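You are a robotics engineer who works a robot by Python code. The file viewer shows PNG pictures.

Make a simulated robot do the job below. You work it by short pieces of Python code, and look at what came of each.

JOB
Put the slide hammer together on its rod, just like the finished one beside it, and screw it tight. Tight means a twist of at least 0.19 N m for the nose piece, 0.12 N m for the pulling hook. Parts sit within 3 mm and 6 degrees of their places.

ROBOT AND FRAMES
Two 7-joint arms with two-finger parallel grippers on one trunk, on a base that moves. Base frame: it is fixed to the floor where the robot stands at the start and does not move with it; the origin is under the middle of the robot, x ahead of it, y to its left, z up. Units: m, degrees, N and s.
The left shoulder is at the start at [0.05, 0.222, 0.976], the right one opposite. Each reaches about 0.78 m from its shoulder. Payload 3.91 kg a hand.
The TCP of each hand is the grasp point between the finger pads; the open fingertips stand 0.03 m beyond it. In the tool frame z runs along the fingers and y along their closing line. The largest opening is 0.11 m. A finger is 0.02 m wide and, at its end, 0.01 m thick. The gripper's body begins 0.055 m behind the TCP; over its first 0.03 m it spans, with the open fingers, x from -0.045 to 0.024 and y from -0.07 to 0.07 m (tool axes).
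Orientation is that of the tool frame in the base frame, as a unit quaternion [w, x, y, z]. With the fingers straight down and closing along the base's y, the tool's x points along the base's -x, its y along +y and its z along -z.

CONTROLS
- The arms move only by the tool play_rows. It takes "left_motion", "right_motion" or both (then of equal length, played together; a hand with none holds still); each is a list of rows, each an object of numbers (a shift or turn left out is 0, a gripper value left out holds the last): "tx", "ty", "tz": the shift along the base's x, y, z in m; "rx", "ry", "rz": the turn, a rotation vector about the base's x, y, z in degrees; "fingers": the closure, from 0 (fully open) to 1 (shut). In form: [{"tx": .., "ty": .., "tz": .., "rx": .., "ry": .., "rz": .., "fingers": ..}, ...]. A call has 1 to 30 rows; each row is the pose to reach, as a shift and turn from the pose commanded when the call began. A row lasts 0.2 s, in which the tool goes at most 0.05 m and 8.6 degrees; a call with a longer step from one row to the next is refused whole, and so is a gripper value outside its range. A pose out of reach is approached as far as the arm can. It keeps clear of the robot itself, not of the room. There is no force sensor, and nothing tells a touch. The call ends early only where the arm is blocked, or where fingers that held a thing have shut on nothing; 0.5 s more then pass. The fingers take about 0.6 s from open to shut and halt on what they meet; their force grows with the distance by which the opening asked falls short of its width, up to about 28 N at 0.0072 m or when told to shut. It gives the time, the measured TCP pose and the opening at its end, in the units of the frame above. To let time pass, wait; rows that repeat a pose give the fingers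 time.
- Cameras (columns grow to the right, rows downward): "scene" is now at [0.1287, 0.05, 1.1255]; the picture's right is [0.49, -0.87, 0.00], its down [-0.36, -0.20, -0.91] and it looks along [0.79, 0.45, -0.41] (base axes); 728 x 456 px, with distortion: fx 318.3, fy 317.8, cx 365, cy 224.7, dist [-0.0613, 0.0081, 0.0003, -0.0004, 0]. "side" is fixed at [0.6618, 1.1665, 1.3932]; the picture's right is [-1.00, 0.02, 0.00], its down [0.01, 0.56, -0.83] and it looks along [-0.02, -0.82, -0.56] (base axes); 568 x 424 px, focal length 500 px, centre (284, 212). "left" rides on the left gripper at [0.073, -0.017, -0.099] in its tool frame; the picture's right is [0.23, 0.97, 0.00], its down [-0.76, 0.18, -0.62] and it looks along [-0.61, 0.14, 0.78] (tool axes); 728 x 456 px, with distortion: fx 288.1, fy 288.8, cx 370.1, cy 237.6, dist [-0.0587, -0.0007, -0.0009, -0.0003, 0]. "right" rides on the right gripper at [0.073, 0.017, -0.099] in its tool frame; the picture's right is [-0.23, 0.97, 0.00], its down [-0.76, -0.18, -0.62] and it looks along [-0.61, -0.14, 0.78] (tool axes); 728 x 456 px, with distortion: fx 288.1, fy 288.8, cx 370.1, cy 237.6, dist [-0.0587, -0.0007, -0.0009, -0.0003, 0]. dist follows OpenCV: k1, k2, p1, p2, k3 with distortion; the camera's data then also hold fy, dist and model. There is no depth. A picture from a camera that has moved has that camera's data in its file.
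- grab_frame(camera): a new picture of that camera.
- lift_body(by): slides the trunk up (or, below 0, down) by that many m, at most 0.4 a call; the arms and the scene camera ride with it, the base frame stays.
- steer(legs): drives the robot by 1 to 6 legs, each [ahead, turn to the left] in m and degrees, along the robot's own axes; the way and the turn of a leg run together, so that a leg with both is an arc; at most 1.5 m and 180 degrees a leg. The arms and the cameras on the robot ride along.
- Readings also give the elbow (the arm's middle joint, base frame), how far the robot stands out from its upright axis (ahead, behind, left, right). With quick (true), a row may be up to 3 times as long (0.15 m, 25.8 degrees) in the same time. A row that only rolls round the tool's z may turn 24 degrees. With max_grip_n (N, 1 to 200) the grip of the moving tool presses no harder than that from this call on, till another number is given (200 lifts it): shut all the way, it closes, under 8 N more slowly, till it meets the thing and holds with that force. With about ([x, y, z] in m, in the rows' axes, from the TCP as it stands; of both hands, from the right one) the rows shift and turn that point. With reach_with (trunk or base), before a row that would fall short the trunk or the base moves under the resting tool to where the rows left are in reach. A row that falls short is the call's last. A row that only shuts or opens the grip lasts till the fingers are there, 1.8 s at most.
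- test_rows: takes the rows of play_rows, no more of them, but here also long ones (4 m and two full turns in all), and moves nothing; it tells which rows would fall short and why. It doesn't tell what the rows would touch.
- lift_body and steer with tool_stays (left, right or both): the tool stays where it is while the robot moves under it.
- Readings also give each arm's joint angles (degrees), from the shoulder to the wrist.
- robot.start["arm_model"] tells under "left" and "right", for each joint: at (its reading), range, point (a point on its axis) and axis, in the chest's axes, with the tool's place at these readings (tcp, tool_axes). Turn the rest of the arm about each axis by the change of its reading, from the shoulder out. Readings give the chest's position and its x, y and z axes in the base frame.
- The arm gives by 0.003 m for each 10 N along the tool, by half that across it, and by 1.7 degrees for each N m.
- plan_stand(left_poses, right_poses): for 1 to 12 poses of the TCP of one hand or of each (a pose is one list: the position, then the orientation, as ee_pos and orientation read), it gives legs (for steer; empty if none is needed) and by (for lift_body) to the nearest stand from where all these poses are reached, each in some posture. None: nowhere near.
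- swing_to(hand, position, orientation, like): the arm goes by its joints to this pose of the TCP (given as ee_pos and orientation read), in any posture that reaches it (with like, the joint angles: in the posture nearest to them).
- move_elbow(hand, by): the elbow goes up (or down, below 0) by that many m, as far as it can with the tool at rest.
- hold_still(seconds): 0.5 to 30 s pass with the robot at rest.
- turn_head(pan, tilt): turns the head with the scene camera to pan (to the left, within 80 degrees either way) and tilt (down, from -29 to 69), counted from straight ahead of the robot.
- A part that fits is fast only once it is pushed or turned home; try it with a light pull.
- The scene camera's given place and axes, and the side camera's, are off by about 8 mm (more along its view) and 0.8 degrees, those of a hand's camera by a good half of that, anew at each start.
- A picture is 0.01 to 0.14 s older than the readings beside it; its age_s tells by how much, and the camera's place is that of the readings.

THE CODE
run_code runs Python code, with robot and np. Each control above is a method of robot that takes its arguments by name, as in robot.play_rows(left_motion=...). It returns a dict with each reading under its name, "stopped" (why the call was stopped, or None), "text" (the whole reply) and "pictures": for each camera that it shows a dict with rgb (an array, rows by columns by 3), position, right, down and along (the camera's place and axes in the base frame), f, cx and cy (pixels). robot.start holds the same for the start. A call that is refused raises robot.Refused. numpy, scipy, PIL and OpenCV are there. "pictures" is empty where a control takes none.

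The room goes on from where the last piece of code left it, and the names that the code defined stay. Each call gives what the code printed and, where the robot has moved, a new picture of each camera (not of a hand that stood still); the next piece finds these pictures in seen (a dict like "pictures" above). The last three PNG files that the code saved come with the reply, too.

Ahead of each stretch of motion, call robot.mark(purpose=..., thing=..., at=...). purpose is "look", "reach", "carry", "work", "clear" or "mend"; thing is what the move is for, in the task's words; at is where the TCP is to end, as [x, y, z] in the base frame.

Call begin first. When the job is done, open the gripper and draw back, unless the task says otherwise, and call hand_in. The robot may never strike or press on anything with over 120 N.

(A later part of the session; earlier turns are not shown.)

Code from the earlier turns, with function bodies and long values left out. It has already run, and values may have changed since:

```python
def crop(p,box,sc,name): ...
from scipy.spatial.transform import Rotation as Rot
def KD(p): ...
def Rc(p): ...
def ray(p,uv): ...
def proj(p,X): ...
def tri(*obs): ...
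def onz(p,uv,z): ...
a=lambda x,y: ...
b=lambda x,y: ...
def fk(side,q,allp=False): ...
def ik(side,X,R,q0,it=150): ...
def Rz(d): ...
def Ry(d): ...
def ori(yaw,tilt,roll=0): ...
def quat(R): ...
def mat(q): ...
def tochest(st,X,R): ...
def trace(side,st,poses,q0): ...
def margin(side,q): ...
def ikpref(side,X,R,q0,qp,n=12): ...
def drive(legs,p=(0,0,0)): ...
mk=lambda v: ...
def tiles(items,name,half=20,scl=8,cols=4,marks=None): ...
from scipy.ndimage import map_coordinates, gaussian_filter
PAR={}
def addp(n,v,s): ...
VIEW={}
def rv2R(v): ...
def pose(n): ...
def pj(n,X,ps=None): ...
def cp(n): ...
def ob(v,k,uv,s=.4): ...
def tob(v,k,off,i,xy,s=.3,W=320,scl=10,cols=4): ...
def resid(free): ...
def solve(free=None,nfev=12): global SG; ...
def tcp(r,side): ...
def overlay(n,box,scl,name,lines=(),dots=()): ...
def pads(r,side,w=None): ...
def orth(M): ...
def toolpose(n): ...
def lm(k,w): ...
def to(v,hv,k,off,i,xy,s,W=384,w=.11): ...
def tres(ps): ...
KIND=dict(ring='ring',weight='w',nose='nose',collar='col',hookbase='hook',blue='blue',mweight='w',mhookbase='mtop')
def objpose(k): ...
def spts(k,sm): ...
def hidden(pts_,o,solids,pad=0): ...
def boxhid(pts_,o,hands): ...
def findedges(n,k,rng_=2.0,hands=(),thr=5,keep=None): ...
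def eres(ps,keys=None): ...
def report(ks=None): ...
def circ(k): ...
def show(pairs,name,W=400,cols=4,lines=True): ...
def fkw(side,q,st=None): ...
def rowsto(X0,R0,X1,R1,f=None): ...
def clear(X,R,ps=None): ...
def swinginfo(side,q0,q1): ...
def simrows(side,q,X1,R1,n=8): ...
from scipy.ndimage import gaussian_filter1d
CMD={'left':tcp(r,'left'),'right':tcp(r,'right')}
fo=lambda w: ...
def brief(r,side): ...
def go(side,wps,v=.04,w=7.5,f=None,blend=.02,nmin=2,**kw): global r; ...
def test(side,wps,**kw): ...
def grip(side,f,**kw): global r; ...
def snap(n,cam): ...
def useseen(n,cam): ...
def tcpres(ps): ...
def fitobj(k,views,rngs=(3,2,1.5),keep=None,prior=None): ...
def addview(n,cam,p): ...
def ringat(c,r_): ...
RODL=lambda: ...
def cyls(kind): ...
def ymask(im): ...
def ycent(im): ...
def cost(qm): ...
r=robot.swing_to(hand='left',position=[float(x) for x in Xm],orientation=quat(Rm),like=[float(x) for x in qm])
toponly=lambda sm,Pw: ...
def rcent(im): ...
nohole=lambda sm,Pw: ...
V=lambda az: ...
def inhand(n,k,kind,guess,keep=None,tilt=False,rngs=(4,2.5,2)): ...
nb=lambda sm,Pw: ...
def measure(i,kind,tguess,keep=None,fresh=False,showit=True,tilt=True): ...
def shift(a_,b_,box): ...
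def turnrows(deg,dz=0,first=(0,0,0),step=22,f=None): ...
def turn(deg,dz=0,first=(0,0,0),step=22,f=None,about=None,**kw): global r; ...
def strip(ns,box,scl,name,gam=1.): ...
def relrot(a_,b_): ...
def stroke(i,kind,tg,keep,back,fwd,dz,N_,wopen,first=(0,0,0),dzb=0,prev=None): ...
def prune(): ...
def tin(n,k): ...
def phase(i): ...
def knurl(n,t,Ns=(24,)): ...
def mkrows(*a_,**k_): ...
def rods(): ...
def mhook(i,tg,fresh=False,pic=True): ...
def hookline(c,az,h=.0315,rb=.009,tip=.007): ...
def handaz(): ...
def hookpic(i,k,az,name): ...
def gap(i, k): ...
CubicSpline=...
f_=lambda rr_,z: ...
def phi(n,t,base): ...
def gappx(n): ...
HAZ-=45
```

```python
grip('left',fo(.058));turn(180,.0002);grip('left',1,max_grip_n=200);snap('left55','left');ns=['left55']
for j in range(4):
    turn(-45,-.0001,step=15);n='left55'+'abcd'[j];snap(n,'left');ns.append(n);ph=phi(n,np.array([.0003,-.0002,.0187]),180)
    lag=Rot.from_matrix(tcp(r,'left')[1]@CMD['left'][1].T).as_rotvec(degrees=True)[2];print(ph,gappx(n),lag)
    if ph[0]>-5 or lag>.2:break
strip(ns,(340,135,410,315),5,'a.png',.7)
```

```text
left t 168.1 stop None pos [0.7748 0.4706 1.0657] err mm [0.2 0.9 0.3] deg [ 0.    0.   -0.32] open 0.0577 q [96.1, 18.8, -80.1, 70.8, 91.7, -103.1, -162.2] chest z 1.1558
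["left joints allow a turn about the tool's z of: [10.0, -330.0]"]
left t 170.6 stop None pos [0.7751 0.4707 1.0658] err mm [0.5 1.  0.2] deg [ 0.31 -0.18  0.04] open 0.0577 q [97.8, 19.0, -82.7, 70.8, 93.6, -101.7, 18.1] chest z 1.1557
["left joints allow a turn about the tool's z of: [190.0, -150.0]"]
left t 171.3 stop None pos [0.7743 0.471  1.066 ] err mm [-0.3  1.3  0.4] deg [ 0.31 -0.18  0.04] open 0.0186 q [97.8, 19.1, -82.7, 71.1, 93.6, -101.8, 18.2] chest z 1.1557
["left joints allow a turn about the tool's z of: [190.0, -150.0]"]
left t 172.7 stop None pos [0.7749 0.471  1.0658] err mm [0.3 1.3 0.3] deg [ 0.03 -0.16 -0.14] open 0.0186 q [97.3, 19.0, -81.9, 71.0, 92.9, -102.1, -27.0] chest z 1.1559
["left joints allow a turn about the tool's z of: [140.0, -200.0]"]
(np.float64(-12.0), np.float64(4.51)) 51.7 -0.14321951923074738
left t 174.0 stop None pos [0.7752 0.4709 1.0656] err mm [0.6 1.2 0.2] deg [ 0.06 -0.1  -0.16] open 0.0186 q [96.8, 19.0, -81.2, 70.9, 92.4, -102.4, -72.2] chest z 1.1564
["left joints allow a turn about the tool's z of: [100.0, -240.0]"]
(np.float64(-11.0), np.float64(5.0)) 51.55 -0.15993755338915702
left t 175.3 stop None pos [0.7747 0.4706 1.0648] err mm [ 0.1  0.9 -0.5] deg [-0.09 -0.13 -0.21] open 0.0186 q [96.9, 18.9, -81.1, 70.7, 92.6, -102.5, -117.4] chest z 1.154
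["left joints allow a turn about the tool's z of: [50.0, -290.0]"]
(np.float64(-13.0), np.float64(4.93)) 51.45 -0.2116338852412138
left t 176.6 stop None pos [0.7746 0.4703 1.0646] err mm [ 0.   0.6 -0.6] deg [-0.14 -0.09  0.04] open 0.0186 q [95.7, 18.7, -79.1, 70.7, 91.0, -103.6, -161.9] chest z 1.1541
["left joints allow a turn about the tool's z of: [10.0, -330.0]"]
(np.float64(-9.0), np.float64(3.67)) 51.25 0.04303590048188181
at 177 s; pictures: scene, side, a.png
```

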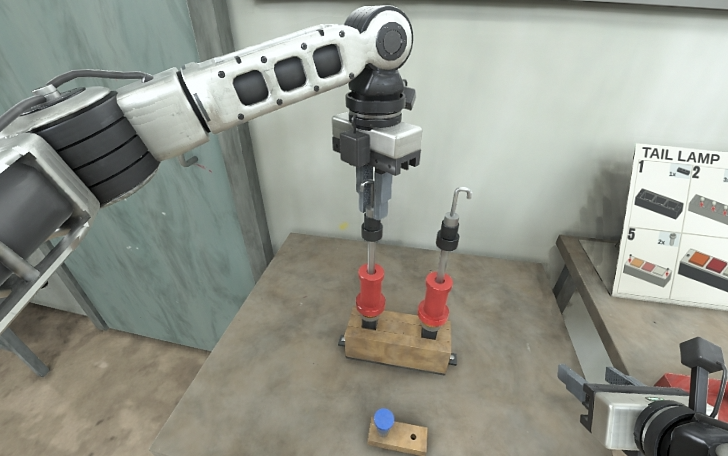

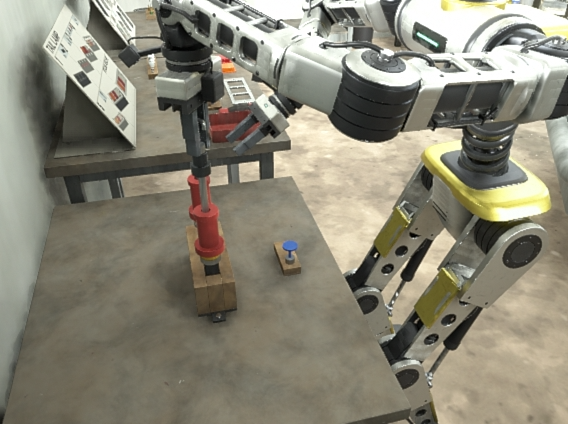

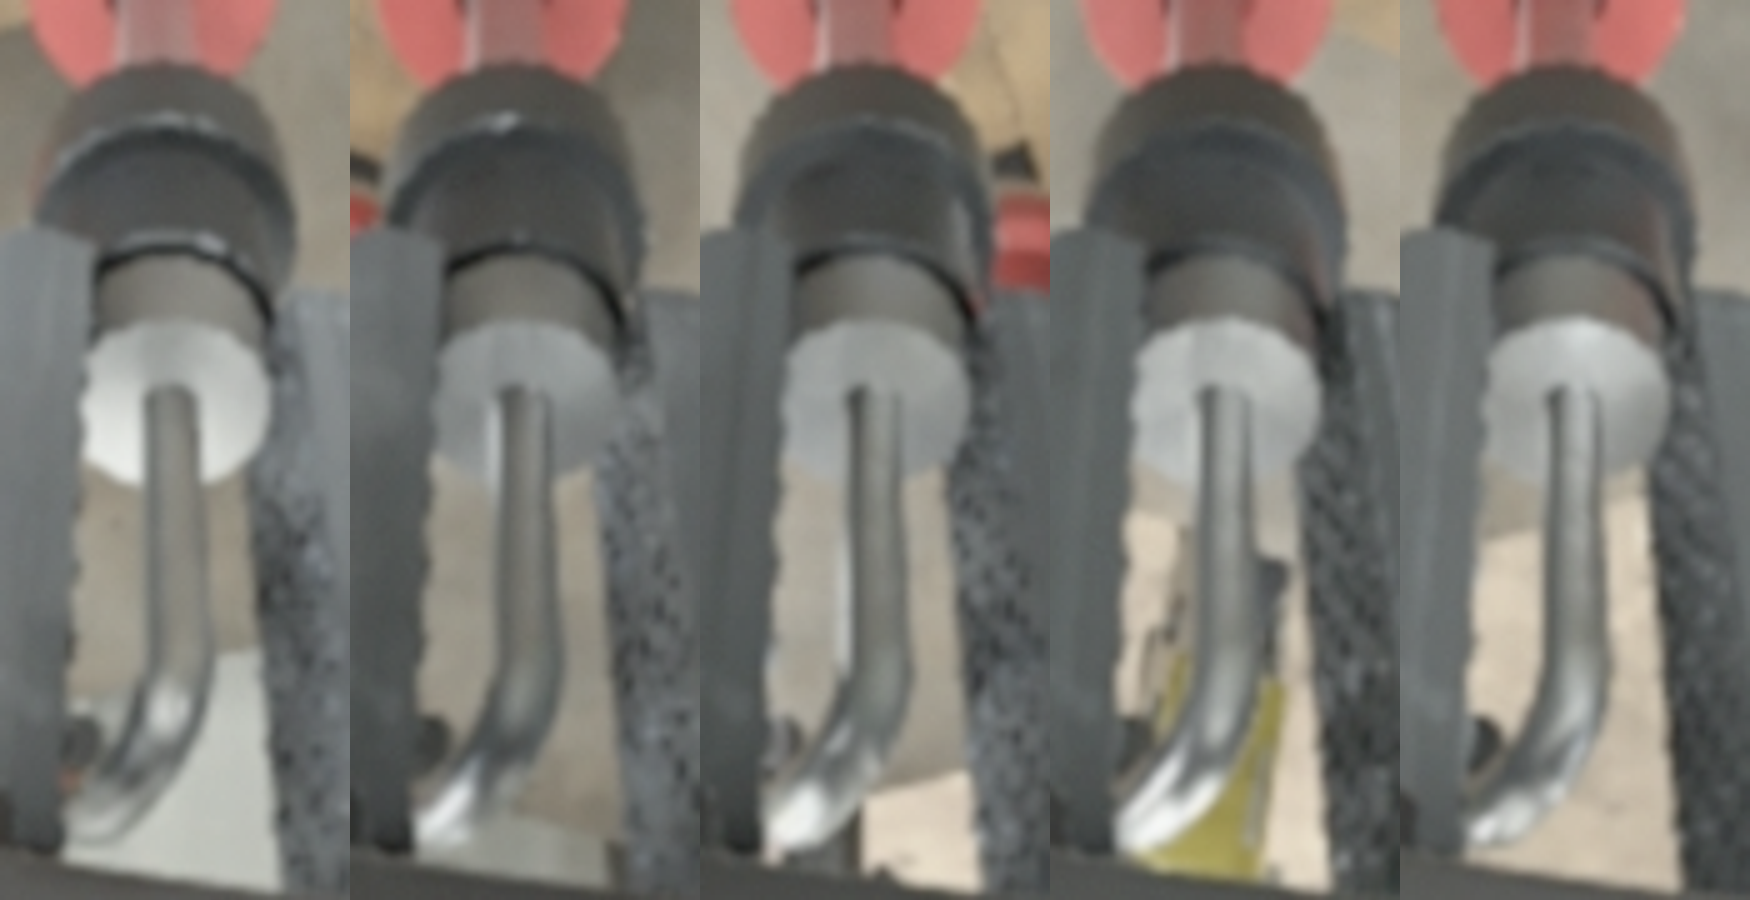

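```python
HAZ-=180
grip('left',fo(.058));turn(180,.0003);grip('left',1,max_grip_n=200);snap('left56','left')
turn(-40,-.0001,step=12);snap('left56a','left');print(gappx('left56a'))
strip(['left56','left56a'],(335,135,420,300),6,'a.png',.7)
```

```text
left t 177.2 stop None pos [0.7748 0.4689 1.0642] err mm [ 0.2 -0.8 -1. ] deg [-0.14 -0.09  0.04] open 0.0573 q [95.6, 18.7, -79.1, 70.8, 91.0, -103.5, -162.0] chest z 1.1541
["left joints allow a turn about the tool's z of: [10.0, -330.0]"]
left t 179.6 stop None pos [0.7737 0.469  1.0673] err mm [-0.9 -0.7  1.8] deg [-0.16 -0.2   0.16] open 0.0573 q [97.2, 19.1, -81.8, 71.1, 93.1, -102.0, 18.4] chest z 1.1559
["left joints allow a turn about the tool's z of: [190.0, -150.0]"]
left t 180.2 stop None pos [0.7737 0.469  1.0673] err mm [-0.9 -0.7  1.8] deg [-0.27 -0.18  0.16] open 0.0189 q [97.2, 19.1, -81.7, 71.1, 93.1, -101.9, 18.3] chest z 1.1559
["left joints allow a turn about the tool's z of: [190.0, -150.0]"]
left t 181.5 stop None pos [0.7739 0.4693 1.0673] err mm [-0.7 -0.4  1.9] deg [0.16 0.04 0.23] open 0.0189 q [96.9, 18.9, -81.5, 70.8, 92.7, -102.4, -21.7] chest z 1.1555
["left joints allow a turn about the tool's z of: [150.0, -190.0]"]
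51.35
at 182 s; pictures: scene, left, side, a.png
```

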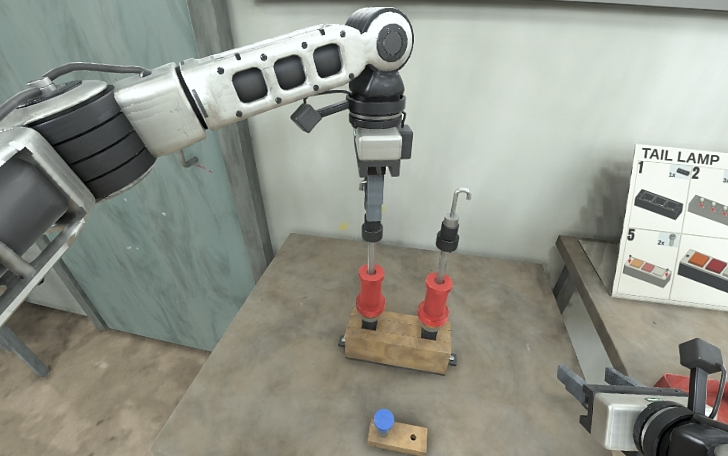

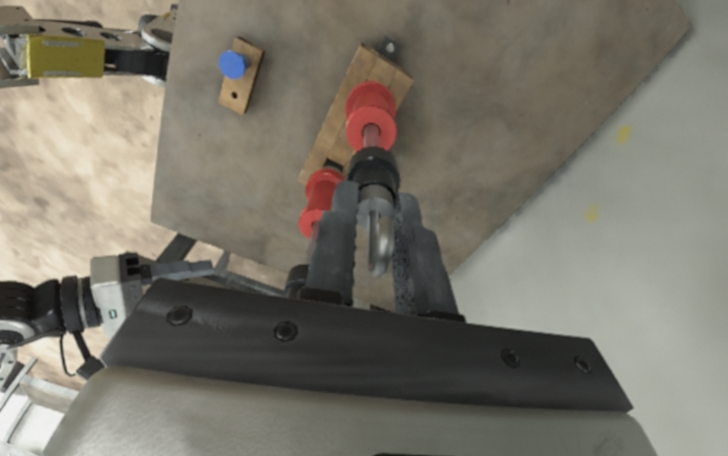

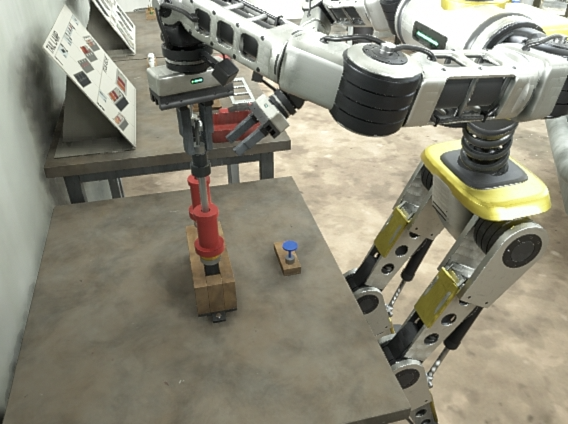

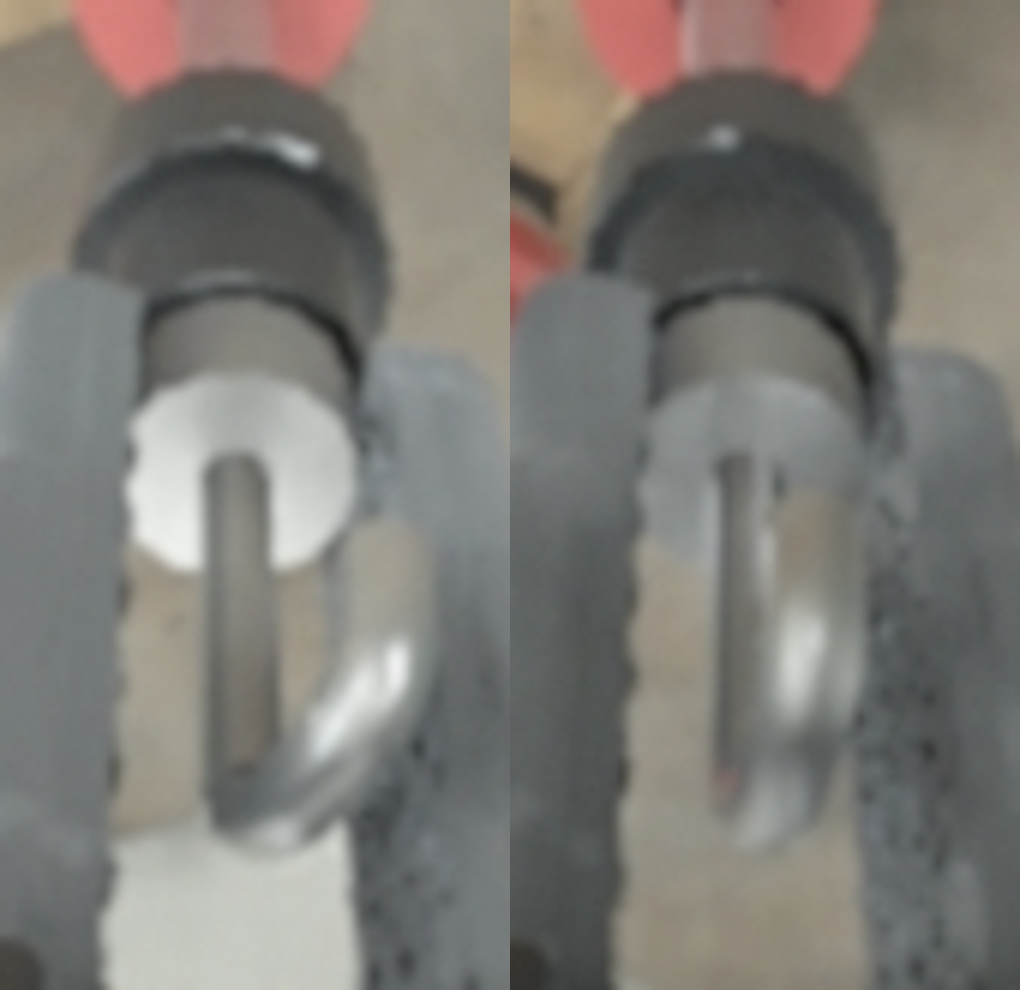

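```python
tt=np.array([.0003,-.0002,.0187]);print(phi('left56a',tt,0))
turn(-14,step=6);snap('left56b','left');Ra=tcp(r,'left')[1];qa=r['left_joint angles'];print(phi('left56b',tt,0))
robot.mark(purpose="clear",thing="pulling hook",at=[.70,.56,1.13])
grip('left',fo(.058));snap('left56c','left');print(phi('left56c',tt,0))
print('spring-back',Rot.from_matrix(tcp(r,'left')[1]@Ra.T).as_rotvec(degrees=True),Rot.from_matrix(VIEW['left56c']['R']@VIEW['left56b']['R'].T).as_rotvec(degrees=True),np.array(r['left_joint angles'])-qa,relrot('left56b','left56c'),[VIEW[n]['p']['age_s'] for n in('left56b','left56c')])
strip(['left56a','left56b','left56c'],(335,135,420,300),6,'a.png',.7)
```

```text
(np.float64(12.0), np.float64(4.07))
left t 182.7 stop None pos [0.7739 0.4694 1.0673] err mm [-0.7 -0.3  1.9] deg [0.07 0.09 0.4 ] open 0.0189 q [96.5, 18.9, -80.8, 70.8, 92.1, -102.7, -35.6] chest z 1.1556
["left joints allow a turn about the tool's z of: [130.0, -210.0]"]
(np.float64(17.0), np.float64(3.66))
left t 183.5 stop None pos [0.7749 0.4706 1.0661] err mm [0.3 0.9 0.7] deg [ 0.07  0.09 -0.18] open 0.0576 q [96.5, 18.9, -80.8, 70.9, 92.1, -102.7, -36.1] chest z 1.1555
["left joints allow a turn about the tool's z of: [130.0, -210.0]"]
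(np.float64(16.0), np.float64(4.45))
spring-back [-0.0005  0.0003 -0.5725] [ 0.1145 -0.012  -0.607 ] [ 0.   0.   0.   0.1  0.   0.  -0.5] (array([-0.07, -0.02, -0.94]), array([ 0.019,  0.009, -0.839]), 0.19) [0.141, 0.112]
at 184 s; pictures: scene, left, side, a.png
```

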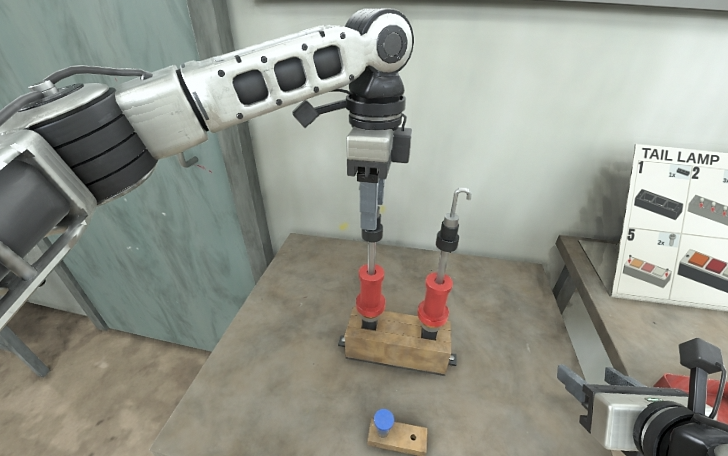

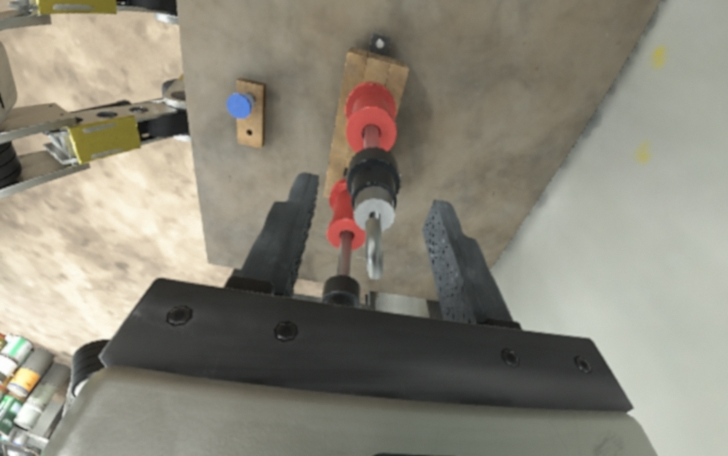

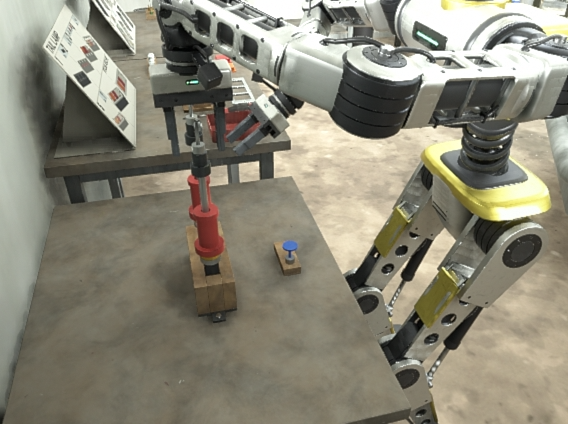

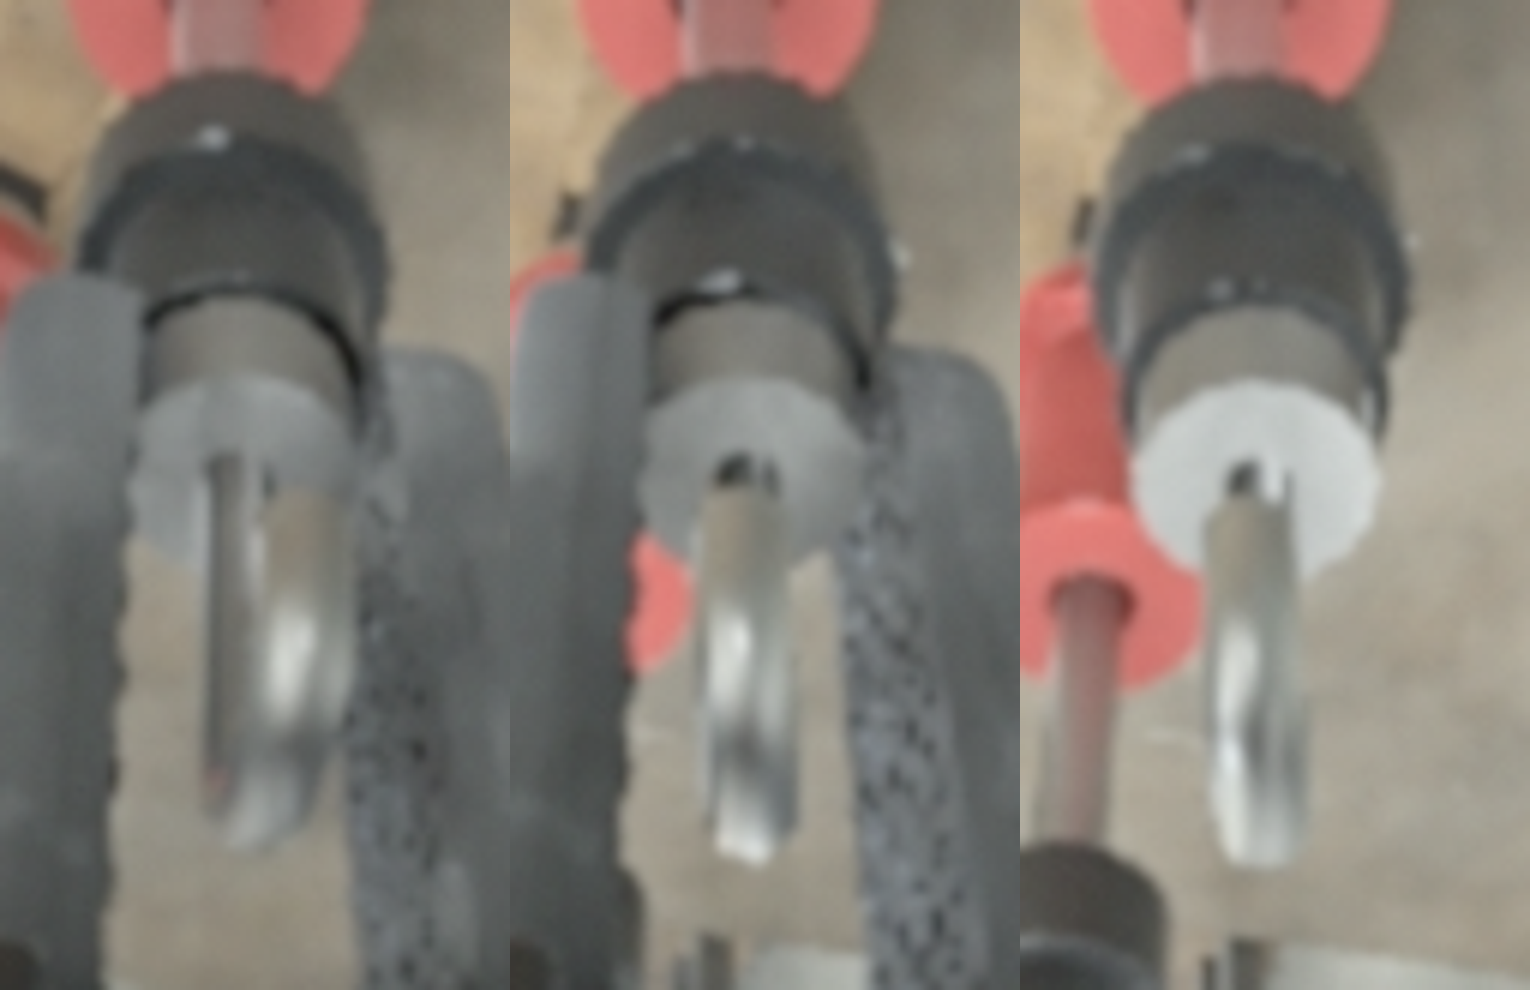

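```python
c0,R0=CMD['left']
wps=[(c0+.06*R0[:,0]+[0,0,.03],R0),(np.array([.68,.62,1.11]),R0)]
robot.mark(purpose="clear",thing="slide hammer",at=[.68,.62,1.11])
if test('left',wps,v=.035,blend=.012):go('left',wps,v=.035,blend=.012,f=0)
```

```text
7 every row is in reach clear 0.057
left t 185.3 stop None pos [0.6808 0.6207 1.11  ] err mm [0.8 0.7 0. ] deg [ 0.    0.   -0.18] open 0.1102 q [106.8, 49.4, -86.3, 92.1, 101.8, -105.9, -44.2] chest z 1.1555
["left joints allow a turn about the tool's z of: [130.0, -220.0]"]
at 185 s; pictures: scene, left, side
```

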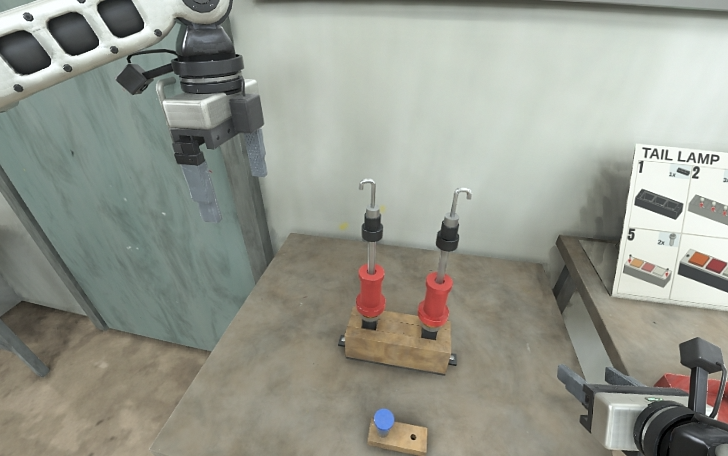

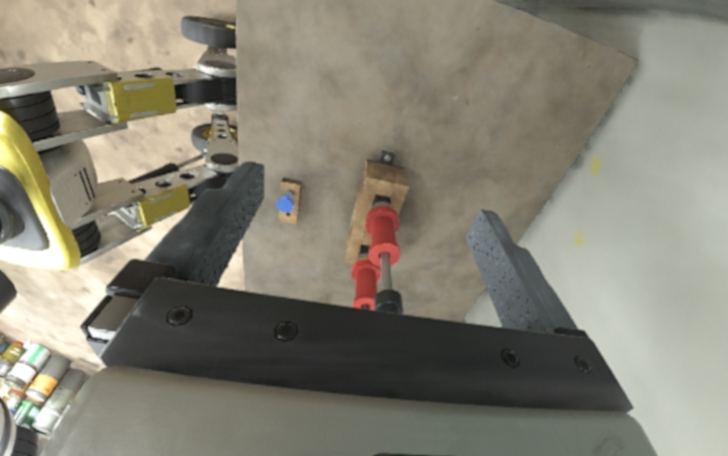

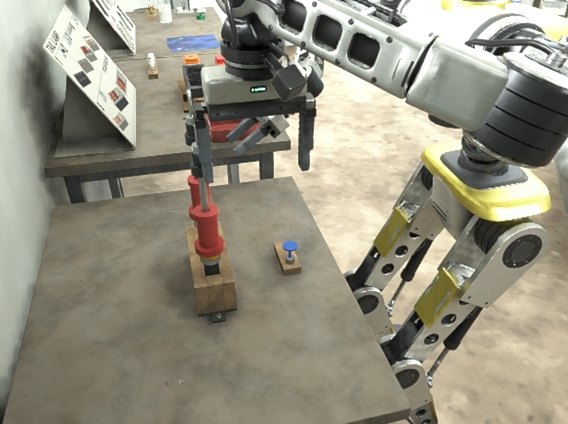

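```python
for c in('left','side','scene'):useseen(c+'60',c)
snap('right60','right');prune()
def rods():return [(PAR['mweight'],.008,.1,0),(PAR['mhookbase'],.004,.05,0),(PAR['collar'],.008,.17,.095),(PAR['fin'],.004,.05,0)]
addp('fin',PAR['noseF'][:3]+[0,0,.012],.01);KIND['fin']='mtop';addp('finw',[.7745,.4698,.924],.01);KIND['finw']='w'
for it_ in range(3):
    for n in('side60','scene60'):
        for k in('fin','finw'):findedges(n,k,1.5,keep=nohole)
    for j in('mhookbase','mweight','blue'):findedges('scene60',j,1.5,keep=nohole)
    solve(['fin','finw','v_scene60'],nfev=10)
report(['fin','mhookbase','finw','mweight'])
crop(seen['scene'],(335,165,490,385),5,'a.png');crop(VIEW['right60']['p'],(0,20,280,250),4,'b.png')
show([('side60','blue'),('scene60','blue'),('scene60','fin'),('scene60','mhookbase')],'c.png')
```

```text
fin [ 774.3  469.9 1046.7] [0.3 0.3 0.3]
mhookbase [ 798.   362.7 1046.7] 
finw [774.2 469.3 923.9] [0.2 0.2 0.2]
mweight [797.9 362.7 924.2]
at 185 s; pictures: a.png, b.png, c.png
```

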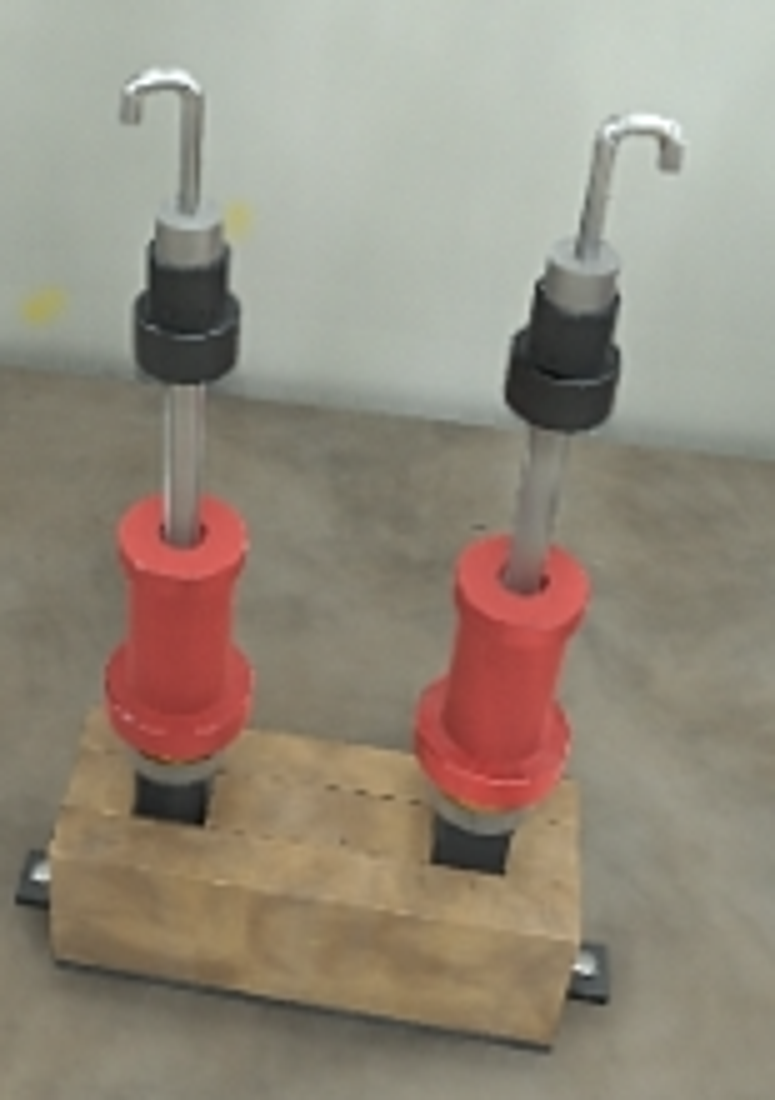

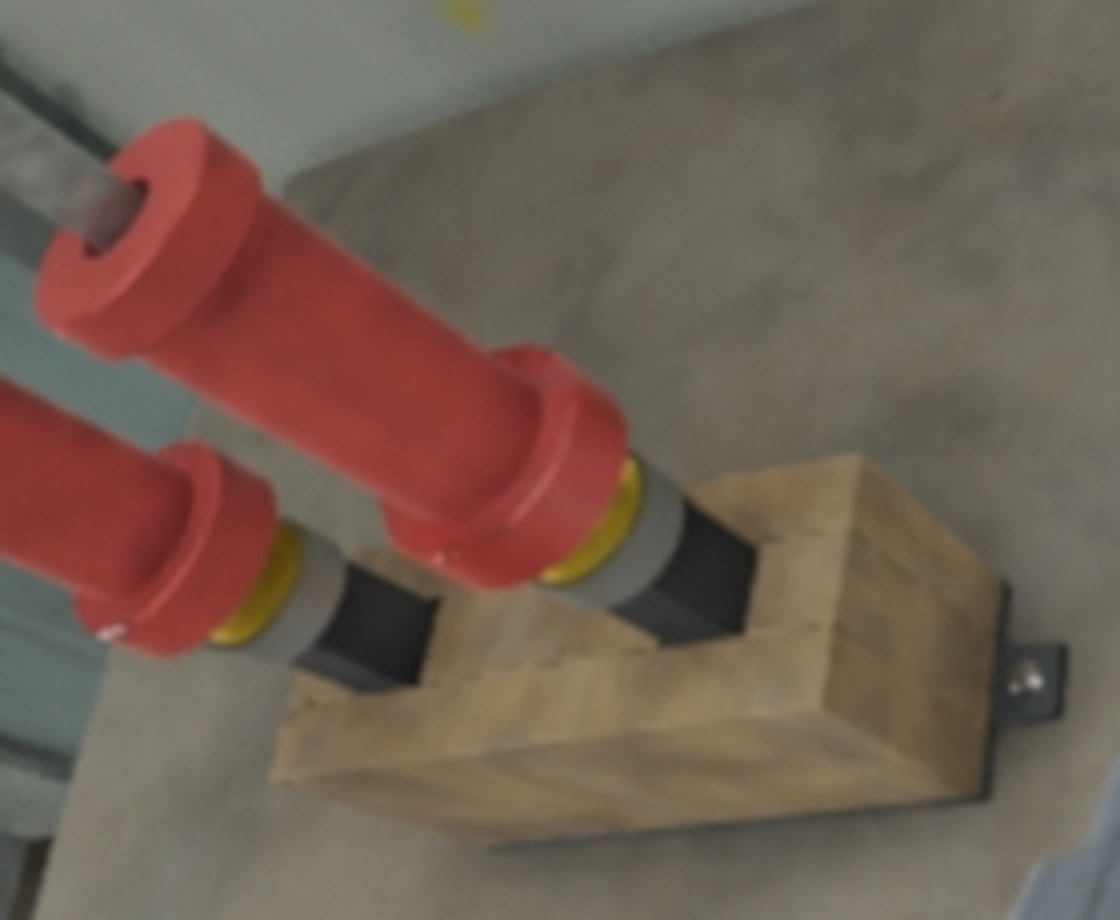

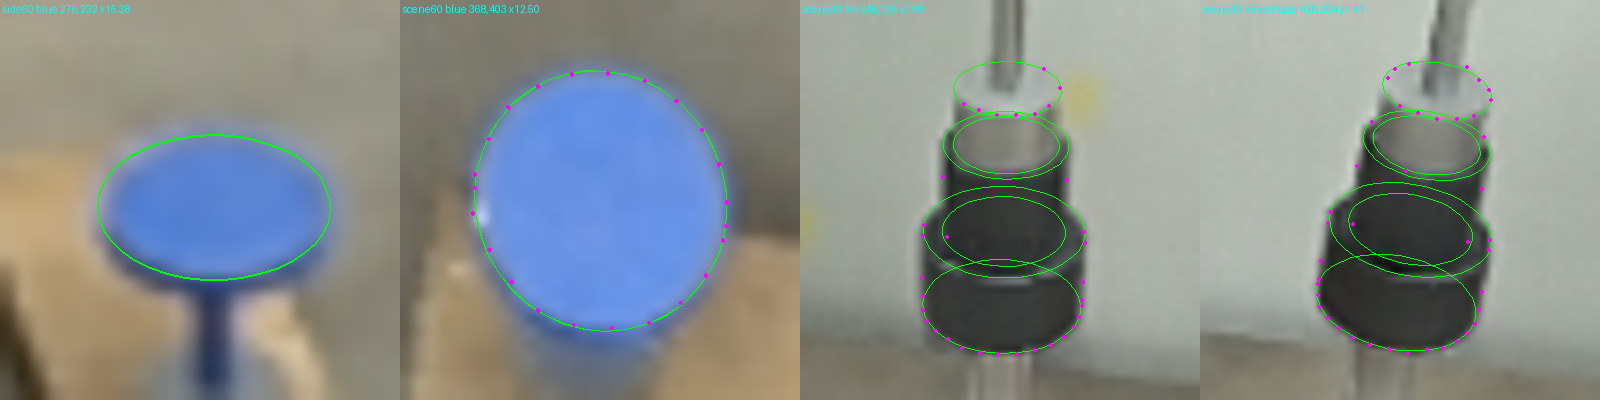

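Request:
hand_in()

```text
Handed in.
```

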